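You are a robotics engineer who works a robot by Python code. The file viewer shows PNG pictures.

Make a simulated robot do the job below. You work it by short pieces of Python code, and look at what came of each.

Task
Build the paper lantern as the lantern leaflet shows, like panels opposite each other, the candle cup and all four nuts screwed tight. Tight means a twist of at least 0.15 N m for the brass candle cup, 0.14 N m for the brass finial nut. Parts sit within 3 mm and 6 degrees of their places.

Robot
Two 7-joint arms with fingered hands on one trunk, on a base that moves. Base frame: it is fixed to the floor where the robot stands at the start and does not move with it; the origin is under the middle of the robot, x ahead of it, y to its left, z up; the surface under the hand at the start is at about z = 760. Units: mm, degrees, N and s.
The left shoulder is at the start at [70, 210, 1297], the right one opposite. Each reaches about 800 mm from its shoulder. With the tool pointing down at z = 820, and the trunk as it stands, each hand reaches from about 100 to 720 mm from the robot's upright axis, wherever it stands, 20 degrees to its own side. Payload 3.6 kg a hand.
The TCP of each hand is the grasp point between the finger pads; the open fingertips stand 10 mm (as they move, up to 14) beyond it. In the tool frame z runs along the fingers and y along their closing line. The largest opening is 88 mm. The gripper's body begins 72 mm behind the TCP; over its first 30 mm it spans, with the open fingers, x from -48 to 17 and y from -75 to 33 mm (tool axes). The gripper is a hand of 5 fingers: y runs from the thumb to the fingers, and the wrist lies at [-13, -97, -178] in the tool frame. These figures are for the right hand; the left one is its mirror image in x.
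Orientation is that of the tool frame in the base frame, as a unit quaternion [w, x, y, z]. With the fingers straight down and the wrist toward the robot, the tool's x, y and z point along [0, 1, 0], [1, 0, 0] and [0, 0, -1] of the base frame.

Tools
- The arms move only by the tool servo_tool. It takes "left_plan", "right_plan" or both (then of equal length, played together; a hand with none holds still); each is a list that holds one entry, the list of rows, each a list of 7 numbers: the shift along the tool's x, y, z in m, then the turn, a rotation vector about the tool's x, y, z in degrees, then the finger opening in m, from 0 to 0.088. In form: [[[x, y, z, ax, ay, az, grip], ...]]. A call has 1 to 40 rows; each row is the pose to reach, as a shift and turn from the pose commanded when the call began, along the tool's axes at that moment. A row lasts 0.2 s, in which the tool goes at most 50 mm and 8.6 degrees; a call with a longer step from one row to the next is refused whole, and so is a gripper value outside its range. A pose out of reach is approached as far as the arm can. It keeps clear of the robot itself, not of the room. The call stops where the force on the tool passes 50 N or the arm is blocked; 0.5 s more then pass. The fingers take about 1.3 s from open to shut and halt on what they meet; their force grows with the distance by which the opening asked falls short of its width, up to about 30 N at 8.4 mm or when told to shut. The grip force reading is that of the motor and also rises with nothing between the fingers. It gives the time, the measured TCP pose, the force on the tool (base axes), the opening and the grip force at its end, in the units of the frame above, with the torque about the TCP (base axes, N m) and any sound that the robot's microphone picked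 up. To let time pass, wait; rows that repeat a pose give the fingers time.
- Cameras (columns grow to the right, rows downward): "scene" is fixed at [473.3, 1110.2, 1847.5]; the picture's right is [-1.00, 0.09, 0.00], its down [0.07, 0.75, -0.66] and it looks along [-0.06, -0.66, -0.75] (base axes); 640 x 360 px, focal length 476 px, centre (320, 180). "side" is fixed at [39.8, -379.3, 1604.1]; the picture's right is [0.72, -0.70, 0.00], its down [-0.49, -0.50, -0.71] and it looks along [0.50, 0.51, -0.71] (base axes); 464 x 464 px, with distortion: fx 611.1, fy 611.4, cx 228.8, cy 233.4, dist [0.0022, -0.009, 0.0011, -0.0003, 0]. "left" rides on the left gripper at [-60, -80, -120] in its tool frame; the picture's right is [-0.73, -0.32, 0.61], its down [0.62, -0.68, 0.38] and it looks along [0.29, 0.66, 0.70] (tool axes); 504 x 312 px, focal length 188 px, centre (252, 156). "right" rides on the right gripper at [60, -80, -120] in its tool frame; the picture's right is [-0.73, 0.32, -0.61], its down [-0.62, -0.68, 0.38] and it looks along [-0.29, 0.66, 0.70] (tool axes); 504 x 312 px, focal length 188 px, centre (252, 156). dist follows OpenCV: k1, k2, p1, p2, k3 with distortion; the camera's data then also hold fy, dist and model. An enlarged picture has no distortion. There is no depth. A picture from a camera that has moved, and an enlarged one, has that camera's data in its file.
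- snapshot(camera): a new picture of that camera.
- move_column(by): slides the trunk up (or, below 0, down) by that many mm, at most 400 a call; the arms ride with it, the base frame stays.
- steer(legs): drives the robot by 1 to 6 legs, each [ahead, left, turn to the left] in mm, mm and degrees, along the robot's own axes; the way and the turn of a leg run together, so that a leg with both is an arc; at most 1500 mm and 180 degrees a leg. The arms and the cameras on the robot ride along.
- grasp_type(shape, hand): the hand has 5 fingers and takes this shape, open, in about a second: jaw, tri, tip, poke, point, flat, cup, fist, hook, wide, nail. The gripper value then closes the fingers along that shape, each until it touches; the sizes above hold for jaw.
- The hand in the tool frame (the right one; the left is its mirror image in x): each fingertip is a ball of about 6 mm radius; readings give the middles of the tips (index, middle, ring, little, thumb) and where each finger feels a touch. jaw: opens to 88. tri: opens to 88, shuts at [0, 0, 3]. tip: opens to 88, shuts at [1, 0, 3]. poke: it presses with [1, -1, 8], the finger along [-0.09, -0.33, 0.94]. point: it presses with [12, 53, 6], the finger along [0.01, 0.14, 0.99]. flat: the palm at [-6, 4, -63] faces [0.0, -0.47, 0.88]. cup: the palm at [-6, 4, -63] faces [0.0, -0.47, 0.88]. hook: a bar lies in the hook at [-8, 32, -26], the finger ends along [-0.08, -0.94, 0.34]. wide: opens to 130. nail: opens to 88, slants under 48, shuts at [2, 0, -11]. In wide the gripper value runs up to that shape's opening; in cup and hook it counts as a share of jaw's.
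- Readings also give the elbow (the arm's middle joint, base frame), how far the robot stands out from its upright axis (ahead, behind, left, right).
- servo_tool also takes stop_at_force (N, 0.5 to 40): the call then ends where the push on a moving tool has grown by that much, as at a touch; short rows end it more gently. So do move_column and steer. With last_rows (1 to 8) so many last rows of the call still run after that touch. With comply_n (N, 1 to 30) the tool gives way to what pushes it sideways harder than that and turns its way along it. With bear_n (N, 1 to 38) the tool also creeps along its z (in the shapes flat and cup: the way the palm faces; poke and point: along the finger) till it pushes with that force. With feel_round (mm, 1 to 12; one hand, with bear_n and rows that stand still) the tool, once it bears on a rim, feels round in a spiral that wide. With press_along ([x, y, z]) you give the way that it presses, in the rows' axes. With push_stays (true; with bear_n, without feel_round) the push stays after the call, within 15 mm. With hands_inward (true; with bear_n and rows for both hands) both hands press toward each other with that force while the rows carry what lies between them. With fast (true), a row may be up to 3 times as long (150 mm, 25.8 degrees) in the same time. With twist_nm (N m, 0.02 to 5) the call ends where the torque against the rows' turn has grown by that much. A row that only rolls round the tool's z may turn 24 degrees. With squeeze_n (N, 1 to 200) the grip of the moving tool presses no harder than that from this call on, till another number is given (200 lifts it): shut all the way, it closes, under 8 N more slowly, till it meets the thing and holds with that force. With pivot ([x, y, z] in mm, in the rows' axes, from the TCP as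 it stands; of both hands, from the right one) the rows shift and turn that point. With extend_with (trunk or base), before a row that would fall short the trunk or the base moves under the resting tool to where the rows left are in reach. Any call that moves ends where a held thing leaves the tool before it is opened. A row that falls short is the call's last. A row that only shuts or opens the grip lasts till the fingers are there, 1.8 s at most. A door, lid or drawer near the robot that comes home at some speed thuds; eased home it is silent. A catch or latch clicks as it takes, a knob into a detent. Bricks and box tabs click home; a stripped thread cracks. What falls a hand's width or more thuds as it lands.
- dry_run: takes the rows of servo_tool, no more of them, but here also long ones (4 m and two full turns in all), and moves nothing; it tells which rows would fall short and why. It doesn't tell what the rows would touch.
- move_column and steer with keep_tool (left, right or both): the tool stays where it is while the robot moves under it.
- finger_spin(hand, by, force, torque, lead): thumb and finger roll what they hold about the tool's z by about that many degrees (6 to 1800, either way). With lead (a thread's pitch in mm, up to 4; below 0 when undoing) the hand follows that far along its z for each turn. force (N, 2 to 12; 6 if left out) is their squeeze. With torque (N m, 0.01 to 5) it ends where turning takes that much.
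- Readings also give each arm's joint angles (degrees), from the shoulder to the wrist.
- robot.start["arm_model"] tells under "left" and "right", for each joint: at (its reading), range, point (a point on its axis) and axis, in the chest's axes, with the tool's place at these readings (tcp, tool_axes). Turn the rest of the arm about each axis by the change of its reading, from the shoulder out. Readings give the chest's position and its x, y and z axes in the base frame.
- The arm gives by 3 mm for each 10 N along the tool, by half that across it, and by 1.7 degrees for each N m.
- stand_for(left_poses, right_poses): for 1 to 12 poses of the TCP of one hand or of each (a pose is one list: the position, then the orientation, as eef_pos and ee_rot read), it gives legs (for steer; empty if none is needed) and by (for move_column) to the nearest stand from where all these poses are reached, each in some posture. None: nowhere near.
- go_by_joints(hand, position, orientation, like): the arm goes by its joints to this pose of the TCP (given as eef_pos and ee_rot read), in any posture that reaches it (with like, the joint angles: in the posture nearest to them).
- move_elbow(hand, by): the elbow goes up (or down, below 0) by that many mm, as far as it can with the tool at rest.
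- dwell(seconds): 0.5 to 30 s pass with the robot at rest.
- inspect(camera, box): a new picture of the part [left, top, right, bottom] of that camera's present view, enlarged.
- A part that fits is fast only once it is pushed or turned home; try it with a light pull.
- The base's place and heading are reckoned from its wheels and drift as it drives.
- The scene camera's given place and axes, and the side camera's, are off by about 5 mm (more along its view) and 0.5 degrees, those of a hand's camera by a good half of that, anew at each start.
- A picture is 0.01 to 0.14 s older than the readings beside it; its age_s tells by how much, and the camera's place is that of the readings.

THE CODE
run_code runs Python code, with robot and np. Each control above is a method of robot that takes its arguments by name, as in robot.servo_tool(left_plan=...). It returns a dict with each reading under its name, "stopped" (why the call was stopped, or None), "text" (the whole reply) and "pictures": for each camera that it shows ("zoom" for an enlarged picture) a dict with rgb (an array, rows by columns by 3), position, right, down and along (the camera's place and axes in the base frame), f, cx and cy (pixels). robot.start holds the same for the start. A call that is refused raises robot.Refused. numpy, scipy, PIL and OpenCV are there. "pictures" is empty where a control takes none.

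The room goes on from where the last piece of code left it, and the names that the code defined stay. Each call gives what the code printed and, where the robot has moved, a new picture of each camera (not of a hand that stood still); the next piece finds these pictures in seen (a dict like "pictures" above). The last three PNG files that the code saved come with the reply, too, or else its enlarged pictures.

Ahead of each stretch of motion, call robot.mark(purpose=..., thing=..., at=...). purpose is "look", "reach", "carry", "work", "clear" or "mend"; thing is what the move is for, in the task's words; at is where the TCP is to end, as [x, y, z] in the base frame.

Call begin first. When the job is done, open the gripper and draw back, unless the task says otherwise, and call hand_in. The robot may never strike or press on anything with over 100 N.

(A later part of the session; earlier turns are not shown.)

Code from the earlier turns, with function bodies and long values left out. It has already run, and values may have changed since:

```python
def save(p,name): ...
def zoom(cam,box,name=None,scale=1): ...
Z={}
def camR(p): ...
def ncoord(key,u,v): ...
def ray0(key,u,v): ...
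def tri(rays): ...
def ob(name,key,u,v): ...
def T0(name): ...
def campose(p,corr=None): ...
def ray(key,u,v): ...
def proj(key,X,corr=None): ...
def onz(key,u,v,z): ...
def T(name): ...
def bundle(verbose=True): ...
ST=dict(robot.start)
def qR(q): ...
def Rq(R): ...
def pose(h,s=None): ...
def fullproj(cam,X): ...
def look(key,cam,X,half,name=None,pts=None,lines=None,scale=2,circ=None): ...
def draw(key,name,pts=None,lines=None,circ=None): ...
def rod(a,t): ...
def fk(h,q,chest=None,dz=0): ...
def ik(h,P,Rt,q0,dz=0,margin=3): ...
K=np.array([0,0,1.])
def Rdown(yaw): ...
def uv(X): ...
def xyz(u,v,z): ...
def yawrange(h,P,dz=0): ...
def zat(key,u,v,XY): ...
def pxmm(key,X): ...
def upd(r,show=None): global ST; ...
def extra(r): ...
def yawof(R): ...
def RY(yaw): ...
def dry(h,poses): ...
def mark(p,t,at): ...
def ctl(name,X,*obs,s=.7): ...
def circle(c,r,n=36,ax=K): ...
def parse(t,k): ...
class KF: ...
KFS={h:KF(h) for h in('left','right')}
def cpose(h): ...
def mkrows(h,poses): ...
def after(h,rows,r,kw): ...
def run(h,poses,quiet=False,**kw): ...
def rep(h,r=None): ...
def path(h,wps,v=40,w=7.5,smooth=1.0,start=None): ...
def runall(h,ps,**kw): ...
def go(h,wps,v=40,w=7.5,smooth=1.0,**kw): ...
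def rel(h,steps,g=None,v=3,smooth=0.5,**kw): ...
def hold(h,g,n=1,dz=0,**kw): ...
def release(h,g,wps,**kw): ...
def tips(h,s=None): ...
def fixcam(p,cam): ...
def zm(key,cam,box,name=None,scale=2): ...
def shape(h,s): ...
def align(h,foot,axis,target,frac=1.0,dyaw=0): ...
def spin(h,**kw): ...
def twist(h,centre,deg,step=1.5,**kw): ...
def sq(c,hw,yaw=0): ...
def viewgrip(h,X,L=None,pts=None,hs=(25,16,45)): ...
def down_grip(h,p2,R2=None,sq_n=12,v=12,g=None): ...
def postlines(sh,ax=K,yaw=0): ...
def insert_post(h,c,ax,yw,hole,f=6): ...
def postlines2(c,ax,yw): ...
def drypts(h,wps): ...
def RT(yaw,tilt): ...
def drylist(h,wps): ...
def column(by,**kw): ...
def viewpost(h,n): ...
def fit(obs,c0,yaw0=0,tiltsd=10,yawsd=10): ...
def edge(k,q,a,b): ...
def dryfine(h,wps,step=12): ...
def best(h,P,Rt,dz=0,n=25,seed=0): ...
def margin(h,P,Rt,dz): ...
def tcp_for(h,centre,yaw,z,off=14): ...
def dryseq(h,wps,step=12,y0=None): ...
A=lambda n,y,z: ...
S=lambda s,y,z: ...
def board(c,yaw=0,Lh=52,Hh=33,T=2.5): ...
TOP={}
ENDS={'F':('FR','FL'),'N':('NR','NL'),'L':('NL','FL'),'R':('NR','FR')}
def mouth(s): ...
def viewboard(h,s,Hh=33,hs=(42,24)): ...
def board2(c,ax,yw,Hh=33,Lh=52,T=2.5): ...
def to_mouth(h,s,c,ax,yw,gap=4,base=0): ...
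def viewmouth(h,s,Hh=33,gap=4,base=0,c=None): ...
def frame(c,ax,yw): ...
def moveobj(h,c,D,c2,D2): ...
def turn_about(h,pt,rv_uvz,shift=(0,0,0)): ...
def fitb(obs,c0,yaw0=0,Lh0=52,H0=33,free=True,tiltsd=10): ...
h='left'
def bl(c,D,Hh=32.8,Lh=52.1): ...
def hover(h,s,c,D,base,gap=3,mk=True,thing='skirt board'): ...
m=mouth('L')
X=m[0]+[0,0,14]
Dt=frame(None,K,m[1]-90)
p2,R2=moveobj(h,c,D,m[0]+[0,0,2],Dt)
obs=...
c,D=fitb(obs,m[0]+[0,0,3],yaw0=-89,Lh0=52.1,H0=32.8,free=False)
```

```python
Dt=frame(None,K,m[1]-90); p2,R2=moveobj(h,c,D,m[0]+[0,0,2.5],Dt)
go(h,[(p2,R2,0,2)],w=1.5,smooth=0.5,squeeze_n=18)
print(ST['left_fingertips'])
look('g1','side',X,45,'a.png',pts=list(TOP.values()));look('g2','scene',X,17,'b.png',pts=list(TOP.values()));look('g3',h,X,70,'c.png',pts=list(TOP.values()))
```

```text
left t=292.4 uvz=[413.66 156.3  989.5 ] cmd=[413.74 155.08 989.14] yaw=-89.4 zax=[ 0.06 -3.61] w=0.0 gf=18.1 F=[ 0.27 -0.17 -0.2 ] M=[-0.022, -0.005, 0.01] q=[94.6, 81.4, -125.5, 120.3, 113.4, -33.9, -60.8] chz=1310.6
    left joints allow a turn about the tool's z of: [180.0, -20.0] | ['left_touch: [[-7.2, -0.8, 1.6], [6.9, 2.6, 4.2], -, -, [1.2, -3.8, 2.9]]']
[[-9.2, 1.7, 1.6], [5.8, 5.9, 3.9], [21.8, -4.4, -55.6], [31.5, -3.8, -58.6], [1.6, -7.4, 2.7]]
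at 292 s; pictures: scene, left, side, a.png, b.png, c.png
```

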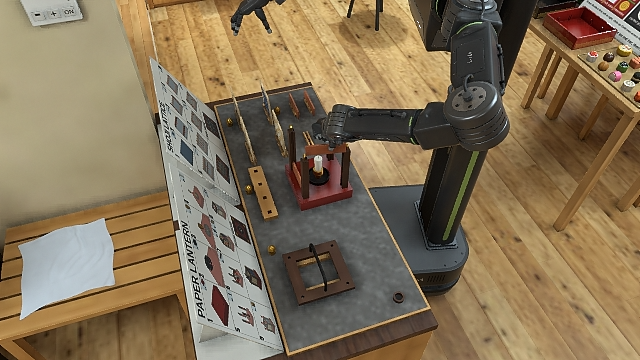

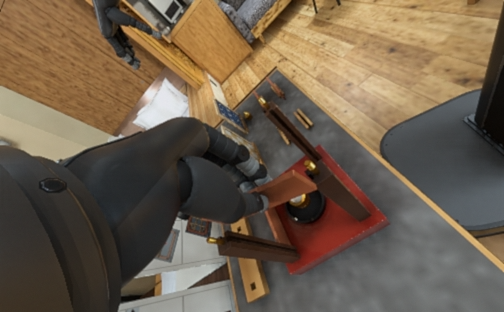

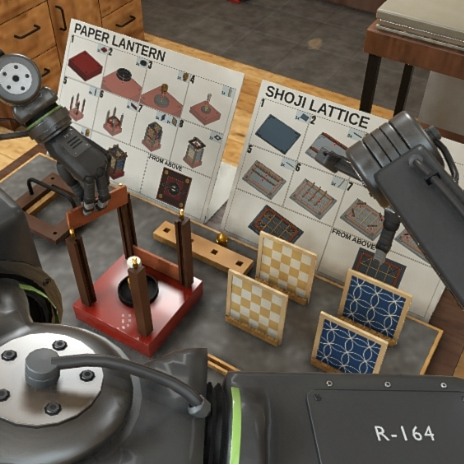

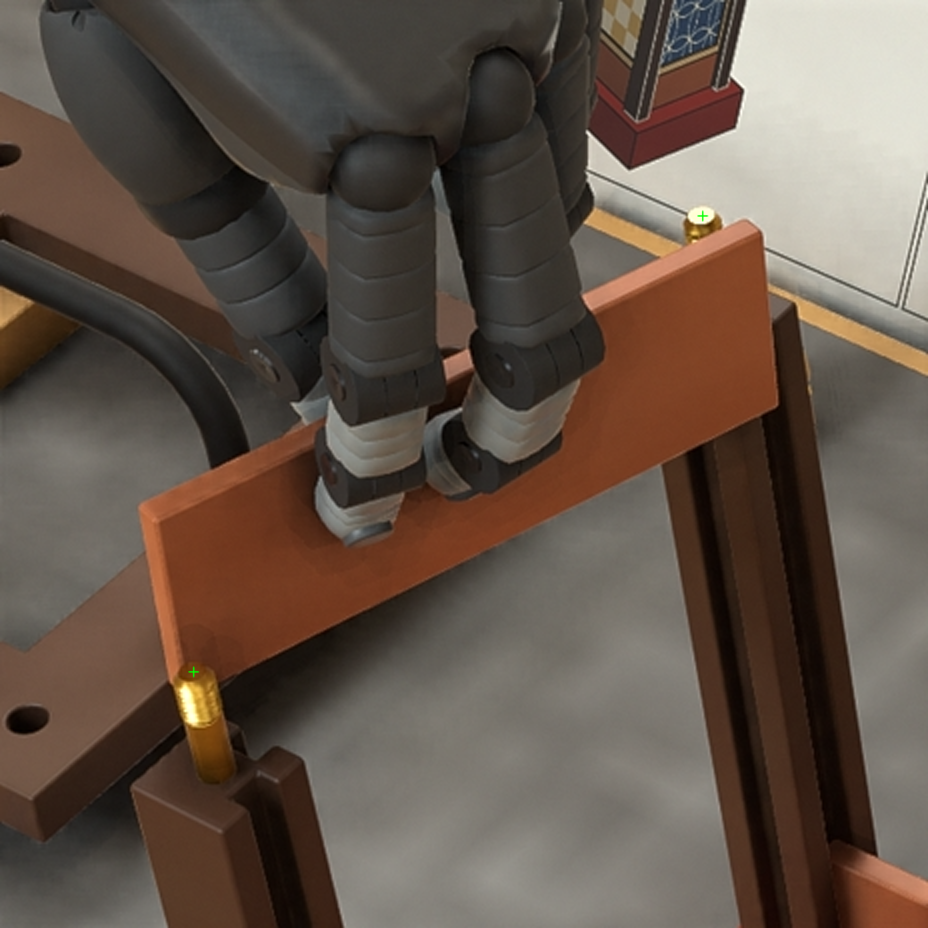

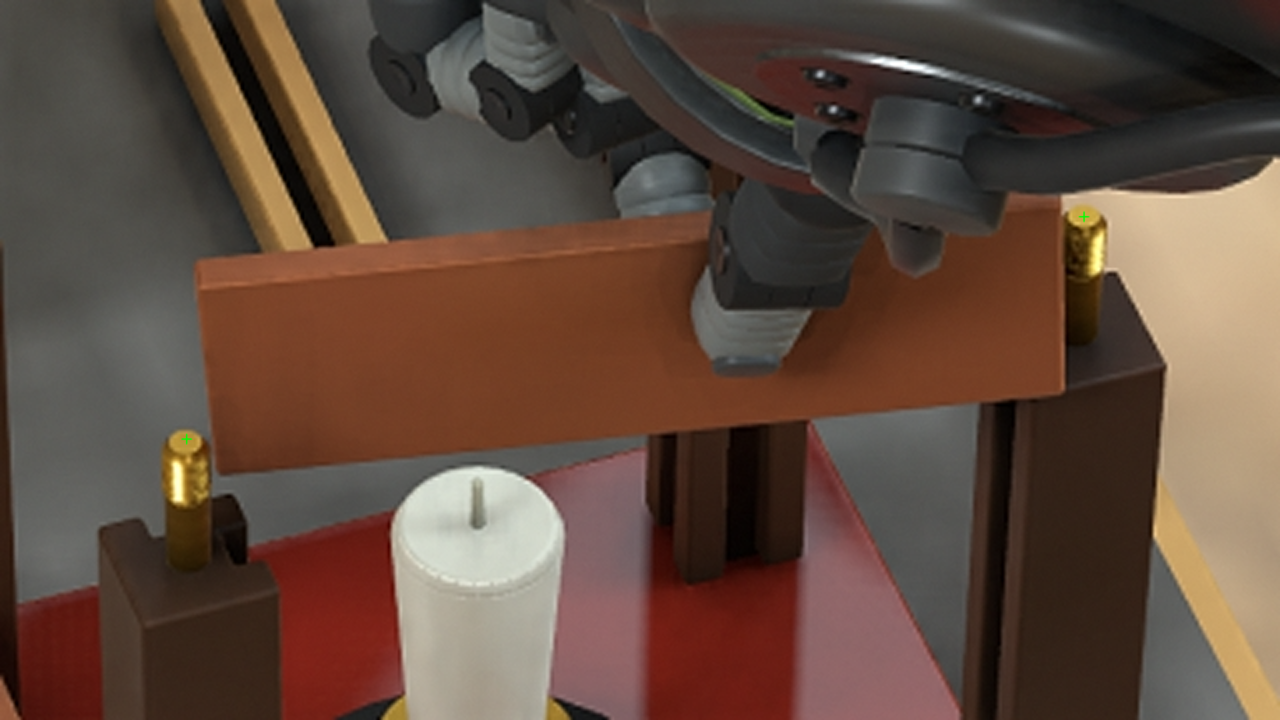

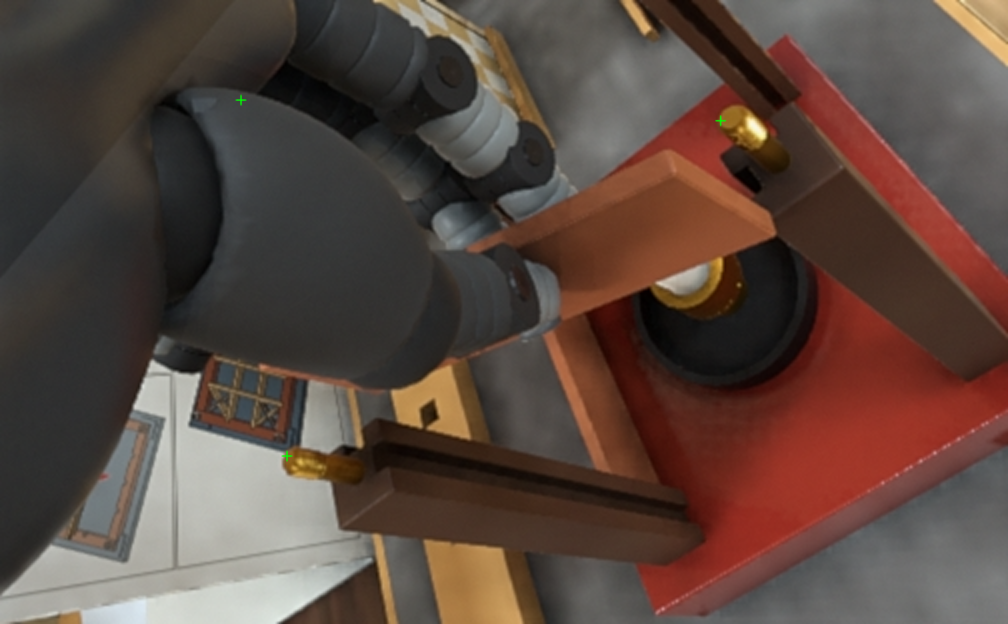

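```python
obs=[('g1',(139,507),(-1,-1,1)),('g1',(157,522),(1,-1,1)),('g1',(745,219),(-1,1,1)),('g1',(763,233),(1,1,1)),('g1',(779,404),(1,1,0)),('g1',(230,675),(1,-1,0),(1,1,0)),('g1',(172,670),(-1,-1,0),(-1,-1,1)),
('g2',(200,290),(-1,1,1)),('g2',(195,259),(1,1,1)),('g2',(218,475),(-1,1,0)),('g2',(1064,393),(-1,-1,0)),('g2',(1062,205),(-1,-1,1)),('g2',(700,211),(1,1,1),(1,-1,1))]
c,D=fitb(obs,m[0]+[0,0,3],yaw0=-100,Lh0=52.1,H0=32.8,free=False)
look('g4','side',X,45,'a.png',lines=bl(c,D))
print(uv(m[0]),m[1], ST['left_fingertips'])
```

```text
fit [426.35 151.69 962.1 ] lean [4.32 0.08] yaw -104.7 Lh,H [52.09 32.79] sd [0.11 0.21 0.12 0.44 0.17 0.14 0.04 0.05] res [0.3 0.3 0.3 0.1 0.2 0.4 0.5 0.5 0.1 0.2 0.4 0.2 0. ]
 ends [476.6  138.51 958.32] [376.1  164.88 965.88]
[427.7  154.08 960.95] 0.9664028953123234 [[-9.2, 1.7, 1.6], [5.8, 5.9, 3.9], [21.8, -4.4, -55.6], [31.5, -3.8, -58.6], [1.6, -7.4, 2.7]]
at 292 s; pictures: a.png
```

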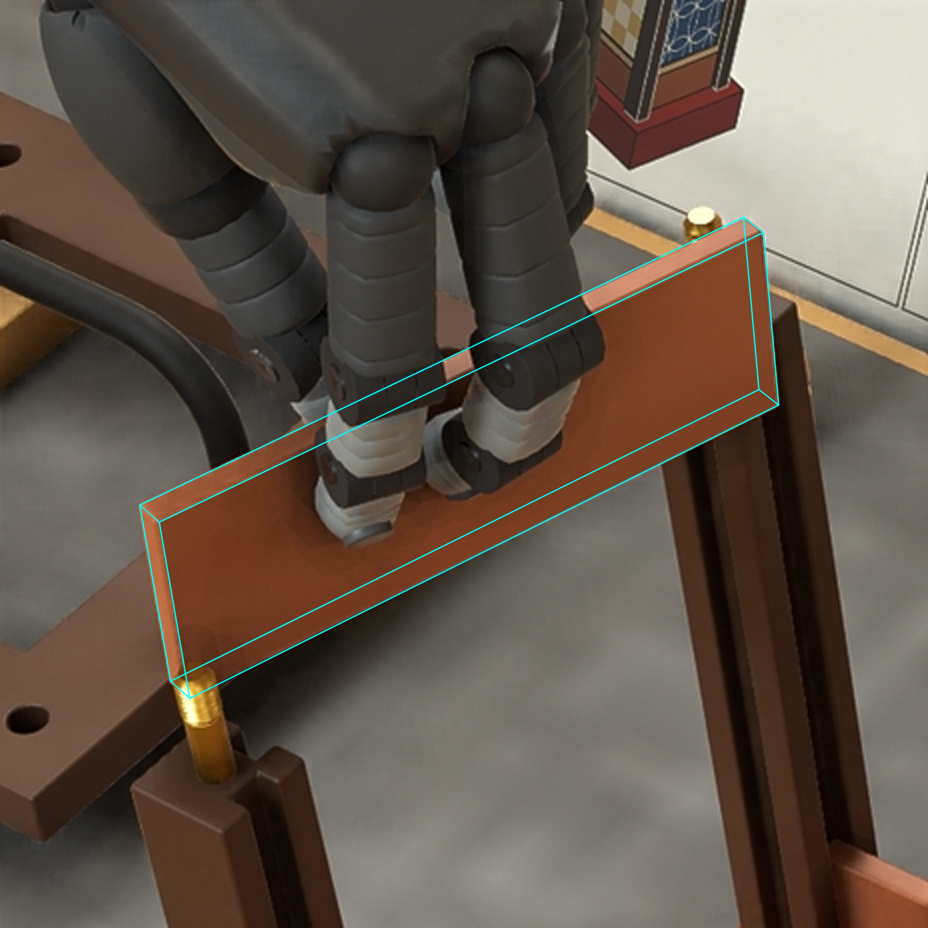

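```python
D1=frame(None,K,-103); p1,R1=moveobj(h,c,D,np.r_[c[:2],966],D1)
Dt=frame(None,K,m[1]-90); p15,R15=moveobj(h,c,D,m[0]+[0,0,5],Dt); p2,R2=moveobj(h,c,D,m[0]+[0,0,3],Dt)
print(uv(p2),yawof(R2),np.degrees(uv(R2[:,2])[:2]))
mark('mend','skirt board',p2)
go(h,[(p1,R1,0,3),(p15,R15,0,3),(p2,None,0,3)],w=3.5,smooth=0.5)
print(ST['left_fingertips'])
look('g1','side',X,45,'a.png',pts=list(TOP.values()));look('g2','scene',X,17,'b.png',pts=list(TOP.values()));look('g3',h,X,70,'c.png',pts=list(TOP.values()))
```

```text
[412.73 153.36 989.97] -74.05637472511762 [ 5.15 -2.22]
left t=294.5 uvz=[413.5  152.74 990.2 ] cmd=[412.88 153.25 990.01] yaw=-74.1 zax=[ 5.13 -2.23] w=0.0 gf=18.8 F=[-1.04  0.36 -0.1 ] M=[-0.024, -0.015, 0.02] q=[94.0, 86.2, -127.0, 129.3, 78.9, -24.7, -22.0] chz=1310.6
    left joints allow a turn about the tool's z of: [210.0, 0.0] | ['left_touch: [[-8.0, 2.0, 3.4], [6.2, 2.2, 2.9], -, -, [0.1, -2.4, 3.1]]']
[[-8.5, 5.6, 3.4], [7.1, 4.9, 2.4], [21.8, -4.4, -55.6], [31.5, -3.8, -58.6], [-0.2, -6.9, 3.2]]
at 294 s; pictures: scene, left, side, a.png, b.png, c.png
```

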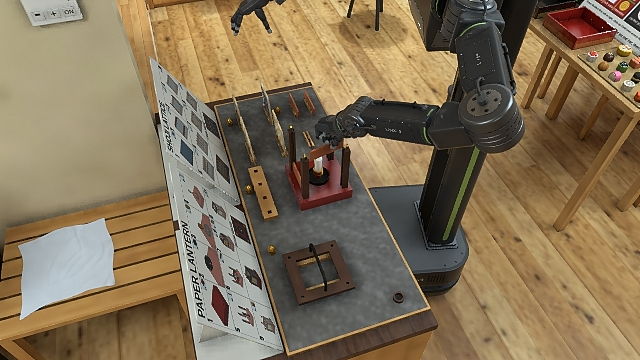

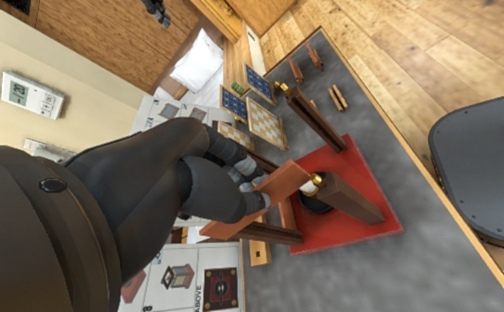

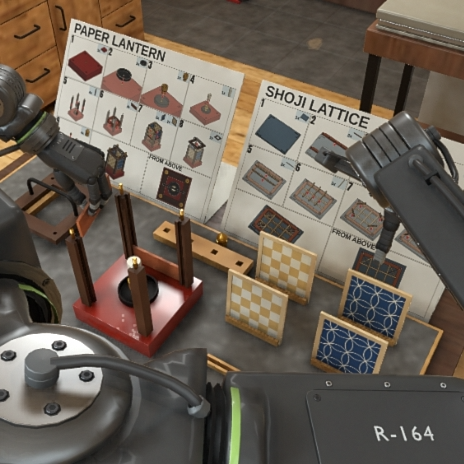

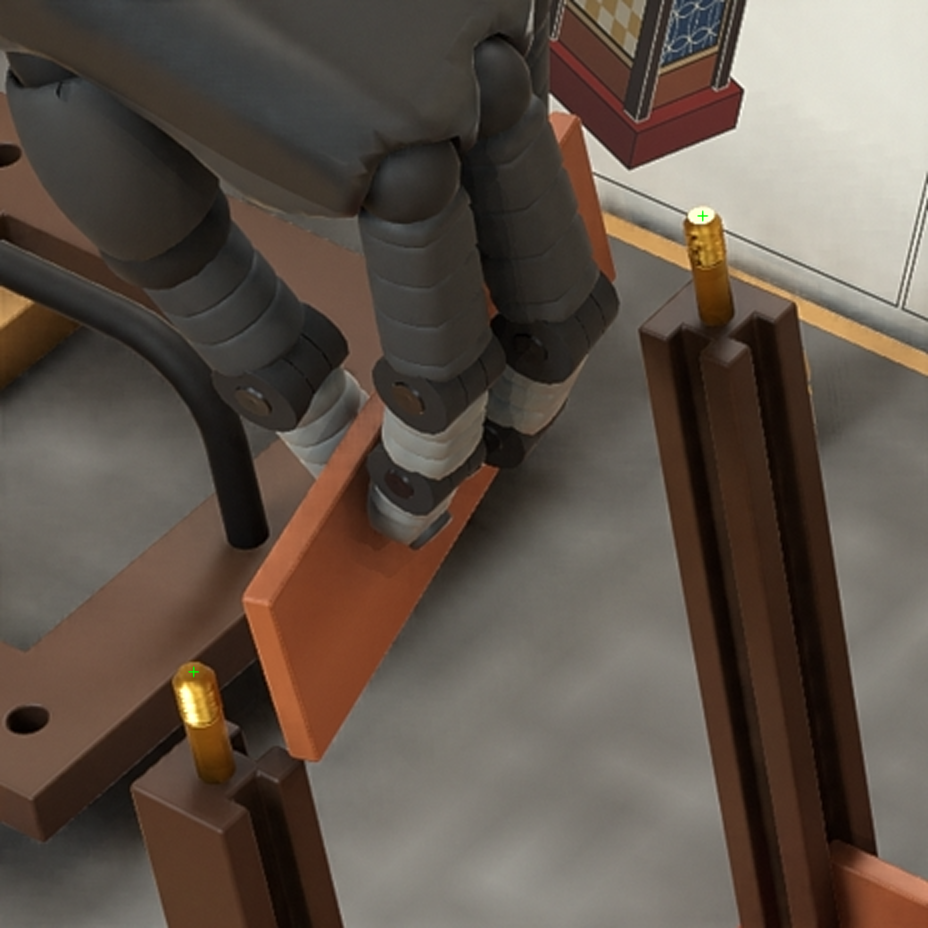

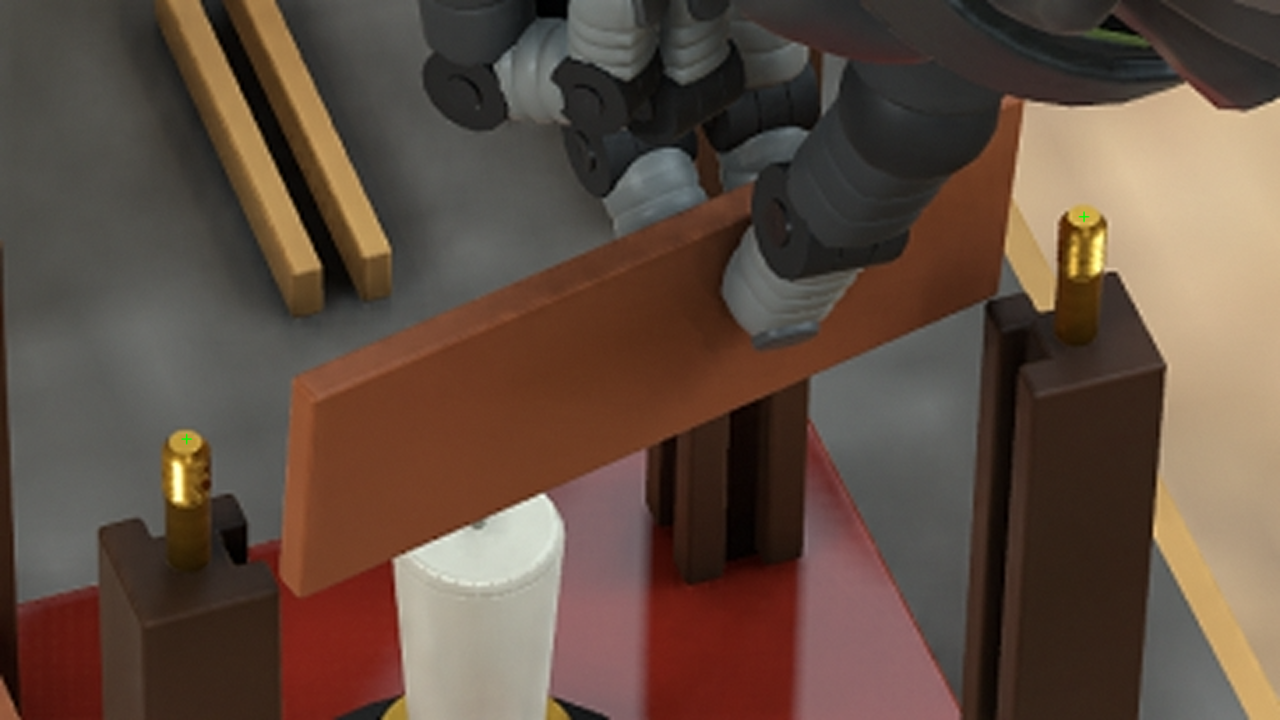

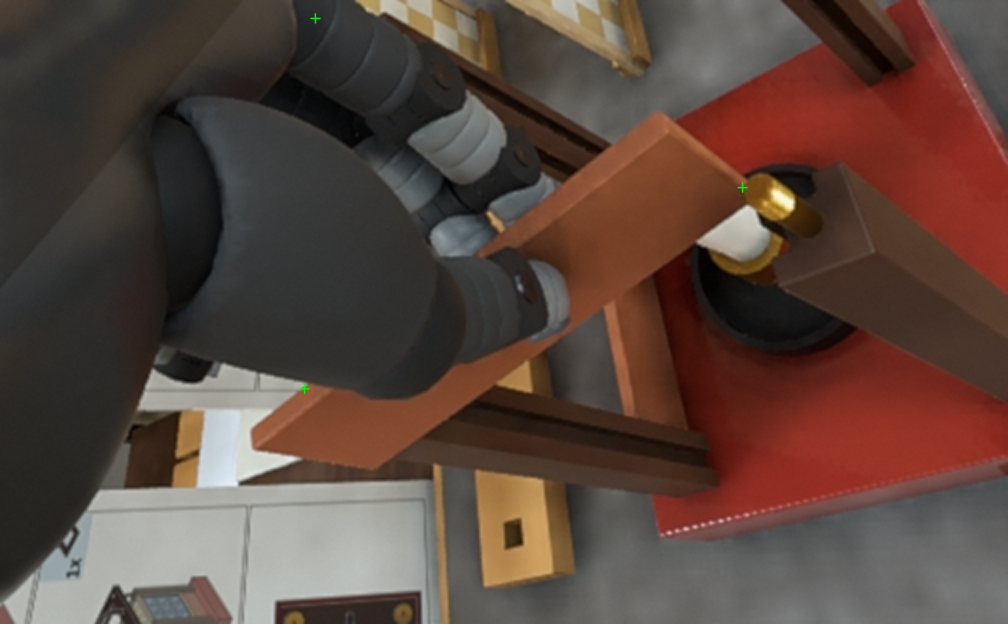

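```python
ims=[Z['g3']['rgb'].astype(float)]
for i in range(2):
    r=upd(robot.dwell(seconds=1.0)); print(ST['left_fingertips'],ST['left_gripper_force'])
    look('w%d'%i,'scene',X,17,'ab'[i]+'.png',pts=list(TOP.values()))
look('g1','side',X,45,'c.png',pts=list(TOP.values()))
```

```text
[[-7.3, 4.9, 3.2], [7.1, 4.9, 2.4], [21.8, -4.4, -55.6], [31.5, -3.8, -58.6], [0.1, -5.8, 2.9]] 17.5
[[-7.3, 4.9, 3.2], [7.1, 4.9, 2.4], [21.8, -4.4, -55.6], [31.5, -3.8, -58.6], [0.1, -5.8, 2.9]] 18.0
at 296 s; pictures: scene, side, a.png, b.png, c.png
```

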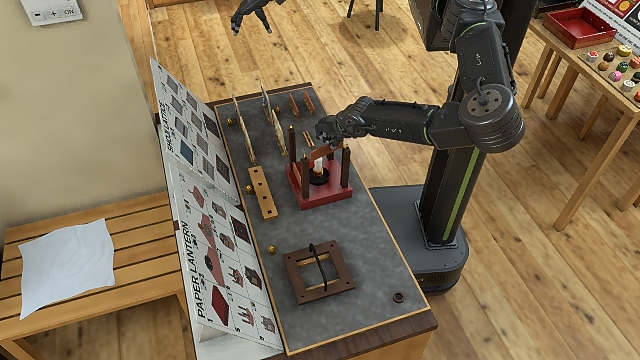

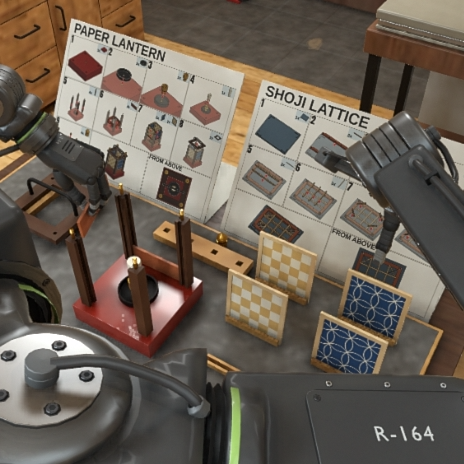

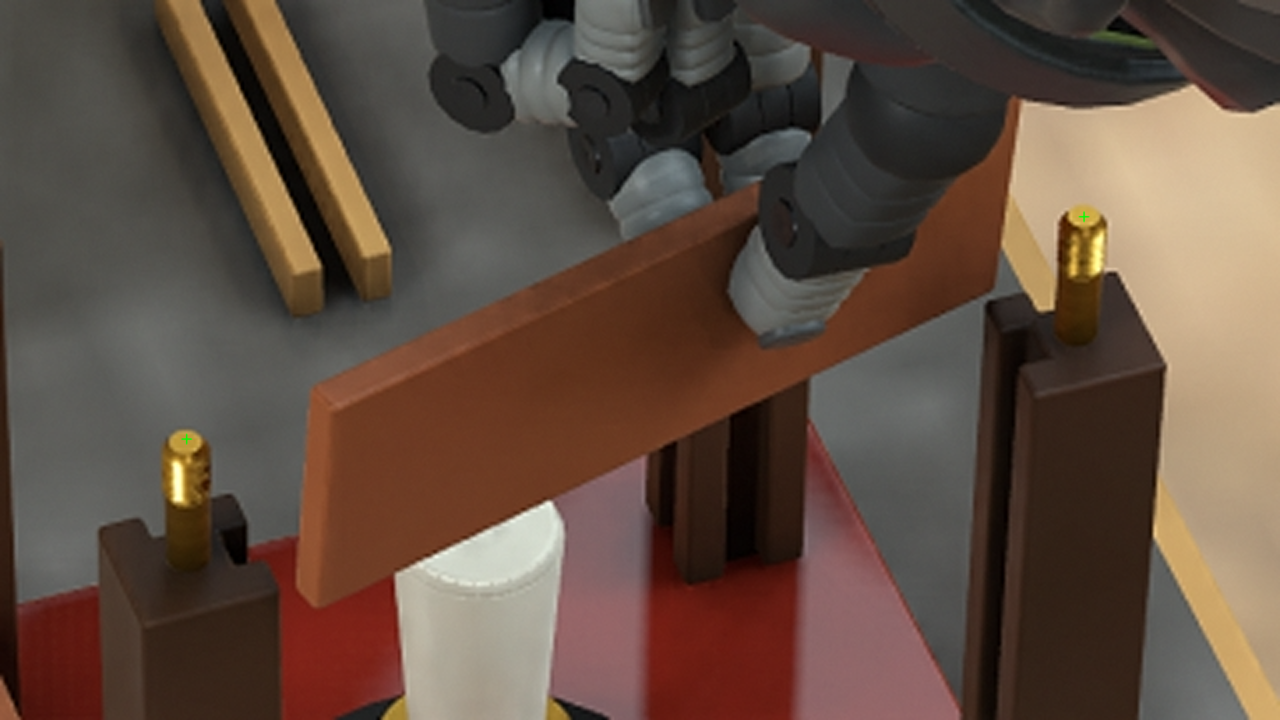

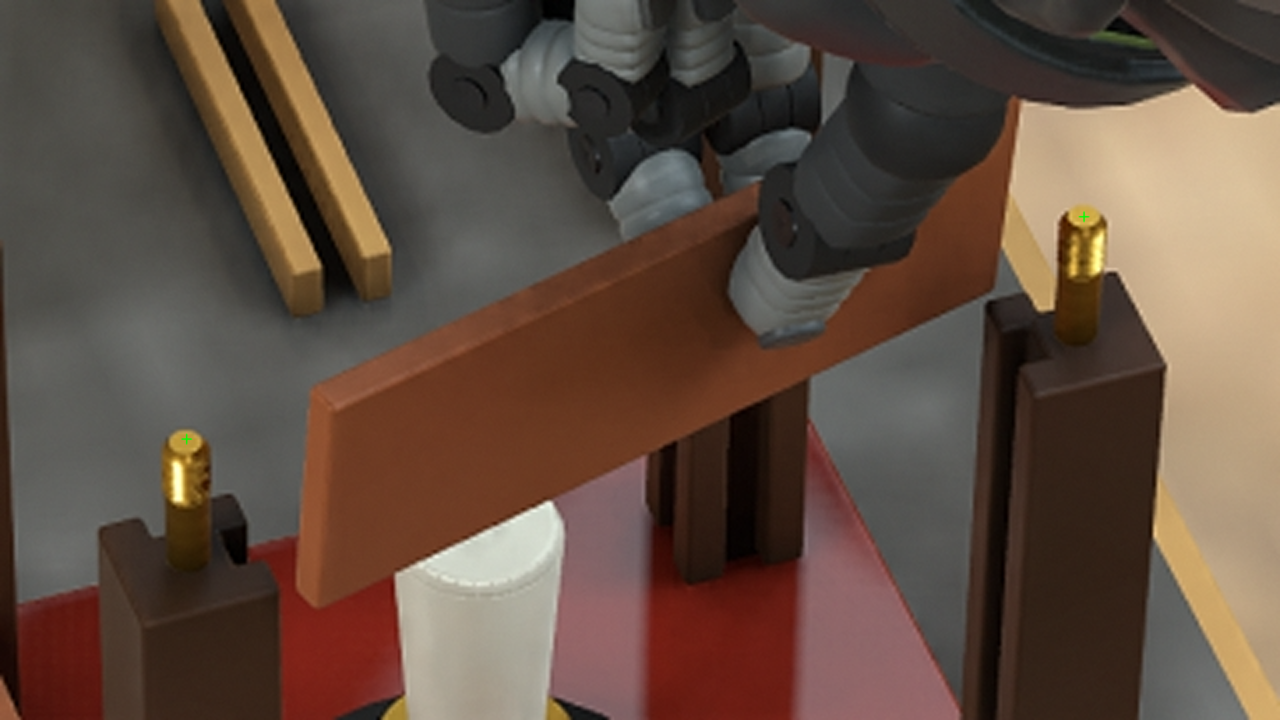

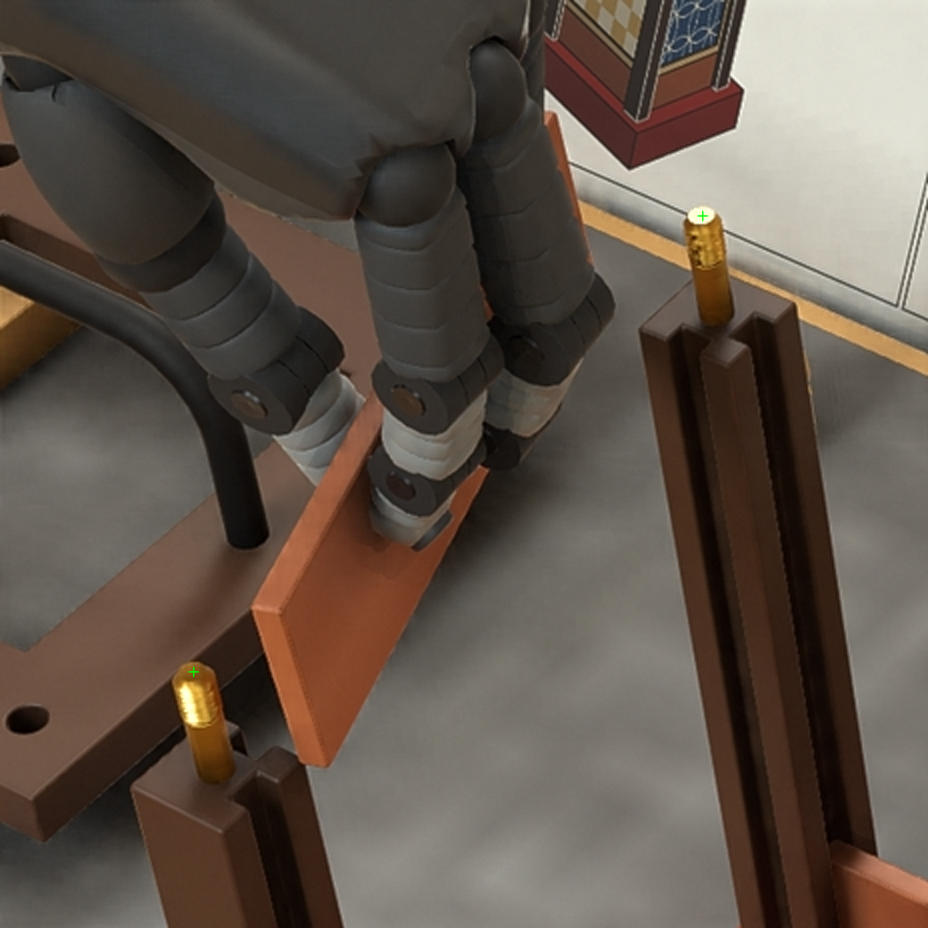

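```python
import time
obs=[('g1',(252,608),(-1,-1,1)),('g1',(279,613),(1,-1,1)),('g1',(305,764),(-1,-1,0)),('g1',(328,767),(1,-1,0)),('g1',(556,113),(1,1,1)),('g1',(590,255),(1,1,0),(1,1,1)),('g1',(486,475),(1,-1,0),(1,1,0)),('g1',(366,402),(-1,-1,1),(-1,1,1)),
('w1',(331,410),(-1,1,1)),('w1',(311,387),(1,1,1)),('w1',(316,609),(-1,1,0)),('w1',(296,588),(1,1,0)),('w1',(994,288),(-1,-1,0)),('w1',(1019,105),(-1,-1,0),(-1,-1,1)),('w1',(755,183),(1,1,1),(1,-1,1))]
c,D=fitb(obs,m[0]+[0,0,3],yaw0=-72,Lh0=52.1,H0=32.8,free=False)
KFS[h].meas()
Dt=frame(None,K,m[1]-90); p15,R15=moveobj(h,c,D,m[0]+[0,0,5],Dt); p2,R2=moveobj(h,c,D,m[0]+[0,0,2.5],Dt)
print(uv(p2),yawof(R2),np.degrees(uv(R2[:,2])[:2]))
```

```text
fit [427.12 157.53 965.23] lean [-3.96 -0.46] yaw -71.9 Lh,H [52.1 32.8] sd [0.12 0.18 0.13 0.33 0.17 0.12 0.05 0.05] res [0.1 0.8 0.7 0.7 0.3 0.4 0.1 0.2 0.6 0.1 0.4 0.3 0.3 0.5 0.1]
 ends [476.52 173.68 968.78] [377.71 141.38 961.67]
[414.58 153.81 989.2 ] -90.95179147194911 [ 0.3  -2.92]
at 296 s; pictures: none, as the robot has not moved
```

```python
p1,R1=moveobj(h,c,D,np.r_[c[:2],966],frame(None,K,-73))
go(h,[(p1,R1,0,3),(p15,R15,0,3),(p2,None,0,3)],w=3.5,smooth=0.5); time.sleep(1.5)
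print(ST['left_fingertips'])
look('g1','side',X,45,'a.png',pts=list(TOP.values()));look('g2','scene',X,17,'b.png',pts=list(TOP.values()));look('g3',h,X,70,'c.png',pts=list(TOP.values()))
```

```text
left t=298.4 uvz=[414.35 154.07 988.9 ] cmd=[414.55 153.85 989.16] yaw=-90.9 zax=[ 0.31 -2.92] w=0.0 gf=17.9 F=[0.87 1.02 0.4 ] M=[0.007, -0.012, 0.01] q=[92.5, 81.1, -122.9, 120.4, 111.8, -35.1, -60.1] chz=1310.6
    left joints allow a turn about the tool's z of: [180.0, -20.0] | ['left_touch: [[-6.5, 2.5, 3.4], [6.9, 2.0, 3.1], -, -, [-0.4, -3.3, 3.3]]']
[[-7.3, 4.9, 3.2], [7.1, 4.9, 2.4], [21.8, -4.4, -55.6], [31.5, -3.8, -58.6], [0.1, -5.8, 2.9]]
at 298 s; pictures: scene, left, side, a.png, b.png, c.png
```

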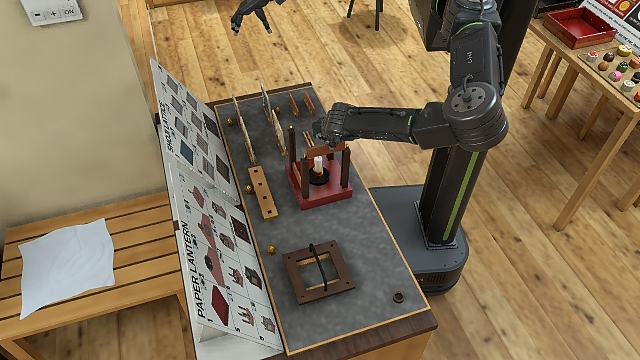

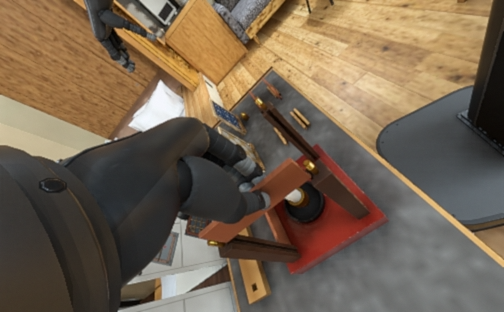

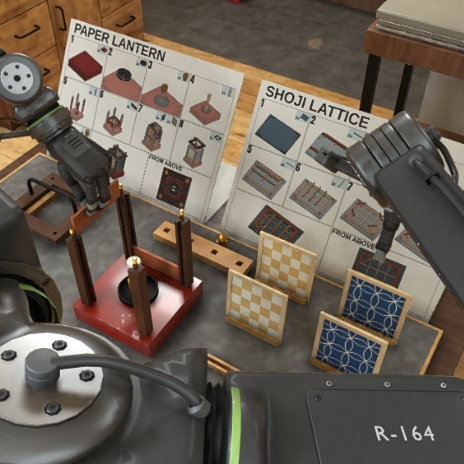

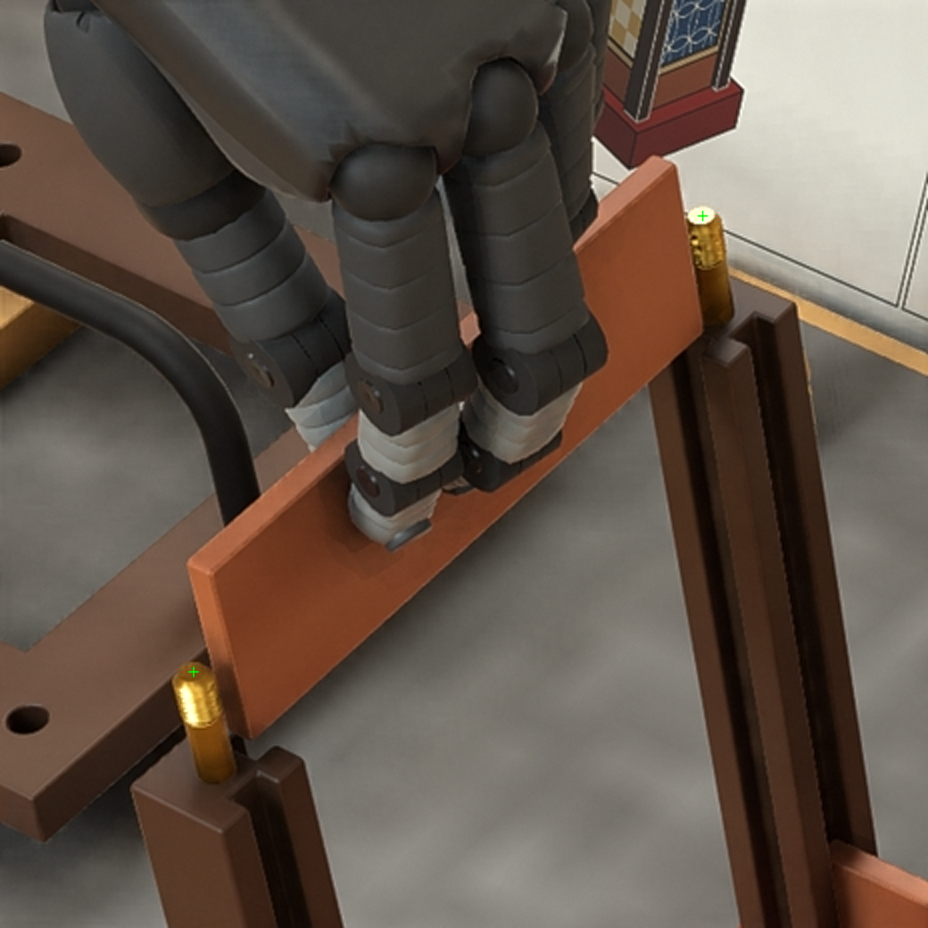

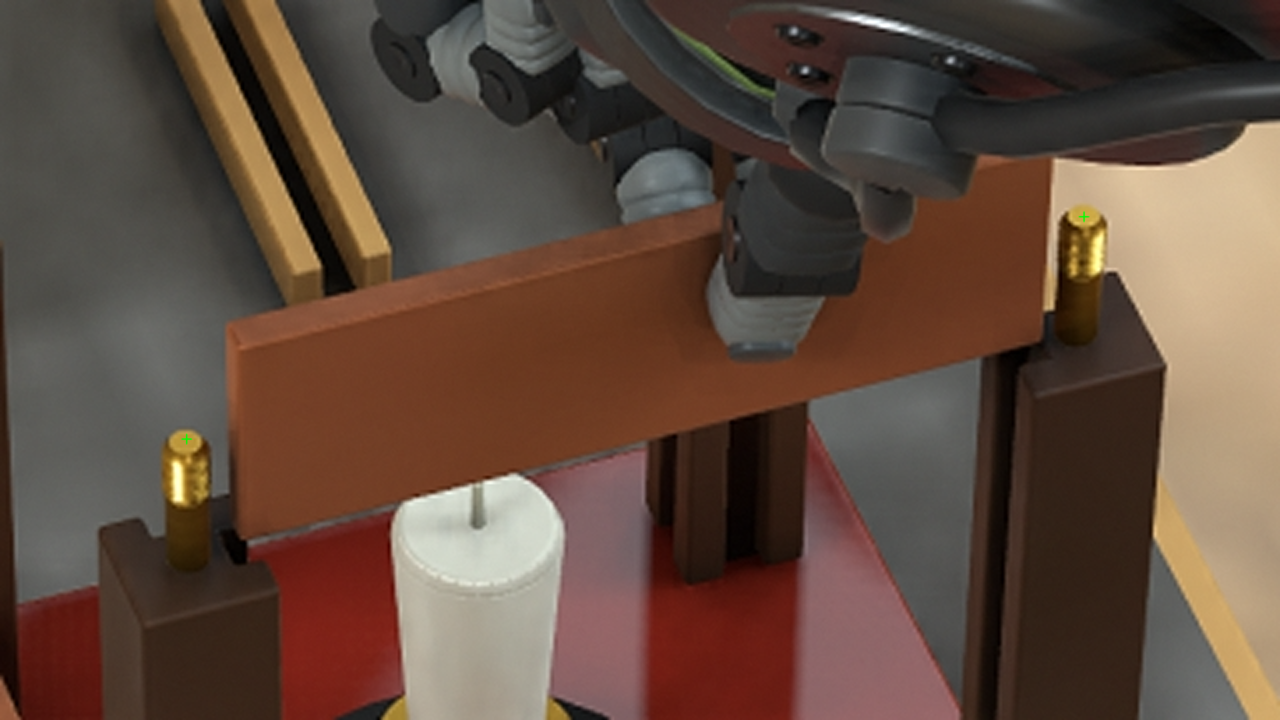

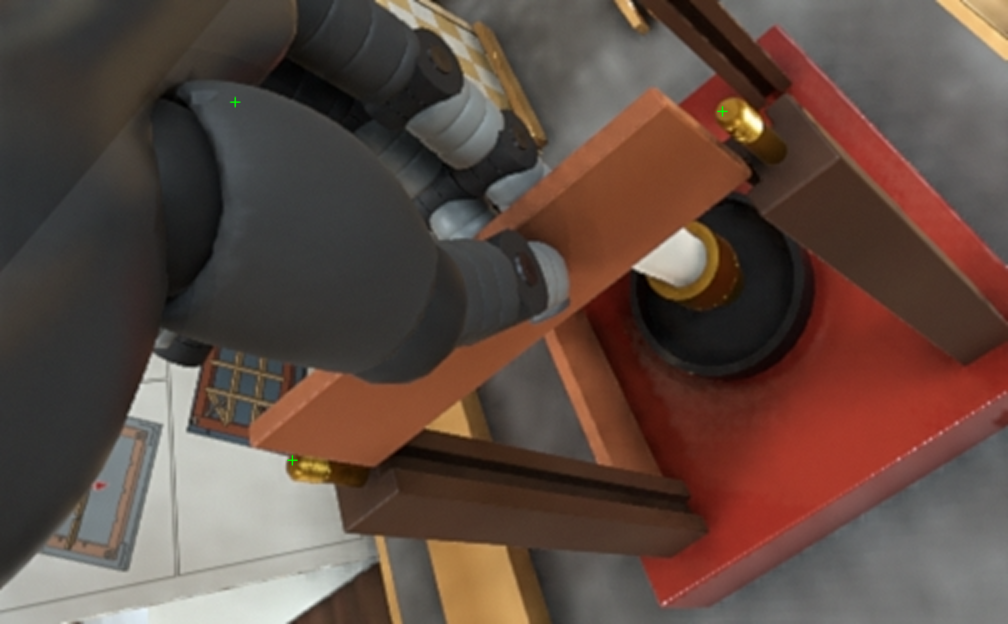

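```python
obs=[('g1',(188,563),(-1,-1,1)),('g1',(212,574),(1,-1,1)),('g1',(252,741),(1,-1,0)),('g1',(654,153),(-1,1,1)),('g1',(677,163),(1,1,1)),('g1',(704,333),(1,1,0)),
('g2',(240,350),(-1,1,1)),('g2',(227,323),(1,1,1)),('g2',(245,541),(-1,1,0)),('g2',(1043,341),(-1,-1,0)),('g2',(1053,165),(-1,-1,0),(-1,-1,1)),('g2',(720,202),(1,1,1),(1,-1,1))]
c,D=fitb(obs,m[0]+[0,0,3],yaw0=-89,Lh0=52.1,H0=32.8,free=False)
def slots(s):
    a,b=[TOP[n] for n in ENDS[s]]; d=(b-a)/np.linalg.norm(b-a); print('want ends',uv(b-d*5.6)[:2],uv(a+d*5.6)[:2])
slots('L')
look('k4','left',TOP['FL']+[0,0,-14],22,'a.png')
look('k5','left',TOP['NL']+[0,0,-14],26,'b.png')
```

```text
fit [427.34 154.14 963.46] lean [ 0.16 -0.07] yaw -89.0 Lh,H [52.08 32.81] sd [0.12 0.2  0.13 0.43 0.13 0.13 0.05 0.05] res [0.3 0.2 0.2 0.4 0.4 0.4 0.1 0.1 0.3 0.2 0.3 0.2]
 ends [479.42 155.02 963.31] [375.27 153.26 963.6 ]
want ends [479.9  154.96] [375.5  153.19]
at 298 s; pictures: a.png, b.png
```

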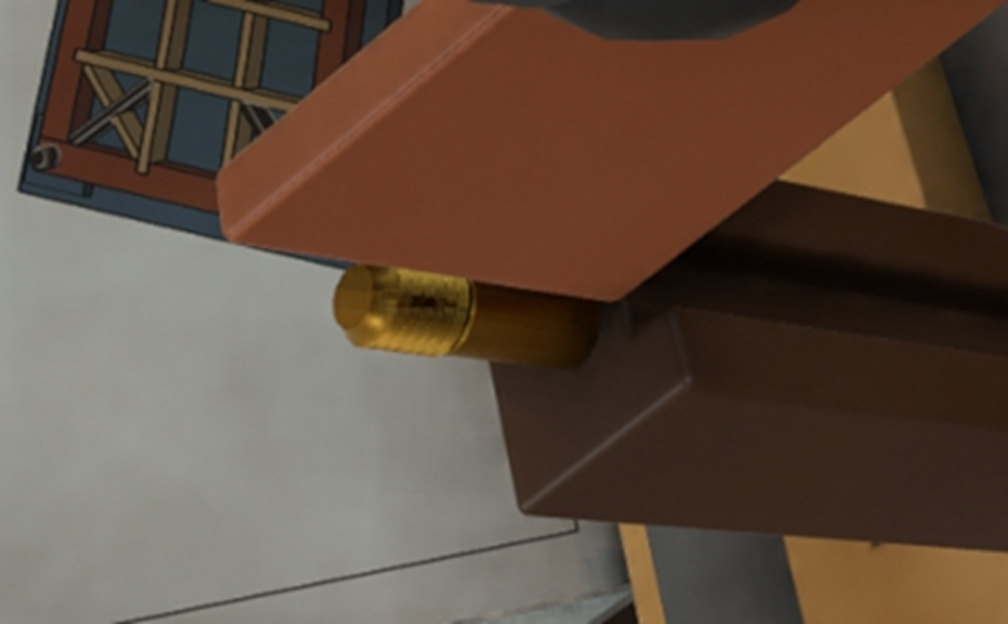

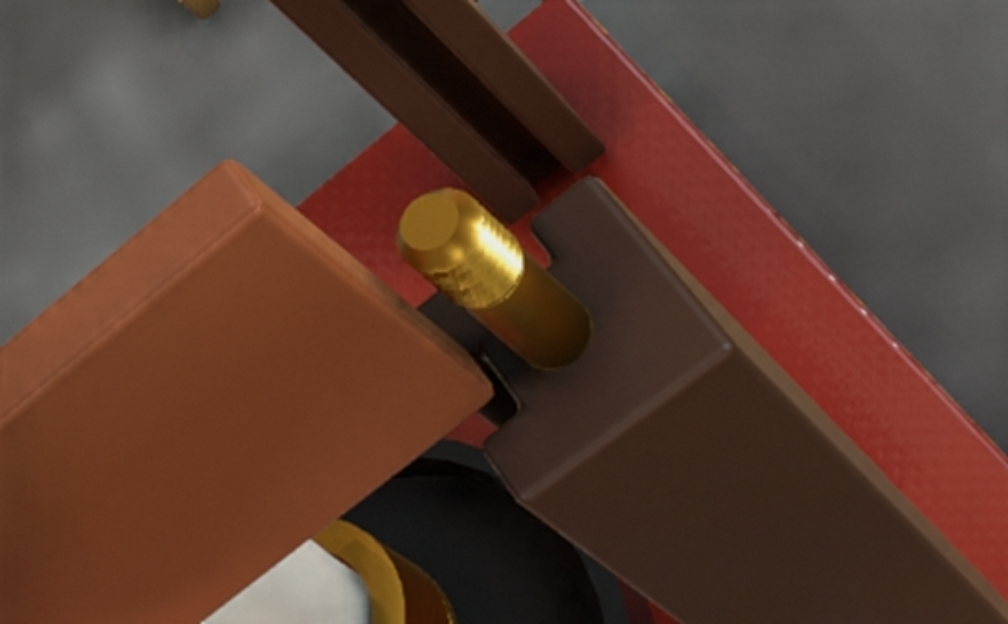

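```python
p,R=cpose(h); mark('carry','skirt board',p+[0,0,-9])
rel(h,[(0.25,0,-2,2),(0.25,0,-9,3)])
look('g1','side',X,45,'a.png',pts=list(TOP.values()));look('g2','scene',X,17,'b.png',pts=list(TOP.values()))
```

```text
left t=299.8 uvz=[416.21 153.71 980.7 ] cmd=[414.97 153.83 980.23] yaw=-90.9 zax=[ 0.3  -2.92] w=0.0 gf=18.4 F=[-0.66  0.27 -0.4 ] M=[-0.01, 0.002, -0.05] q=[91.1, 79.9, -123.1, 119.3, 112.3, -33.6, -61.2] chz=1310.6
    left joints allow a turn about the tool's z of: [180.0, -10.0] | ['left_touch: [[-6.9, 2.3, 3.1], [7.0, 1.9, 2.4], -, -, [0.0, -2.9, 3.0]]']
at 300 s; pictures: scene, left, side, a.png, b.png
```

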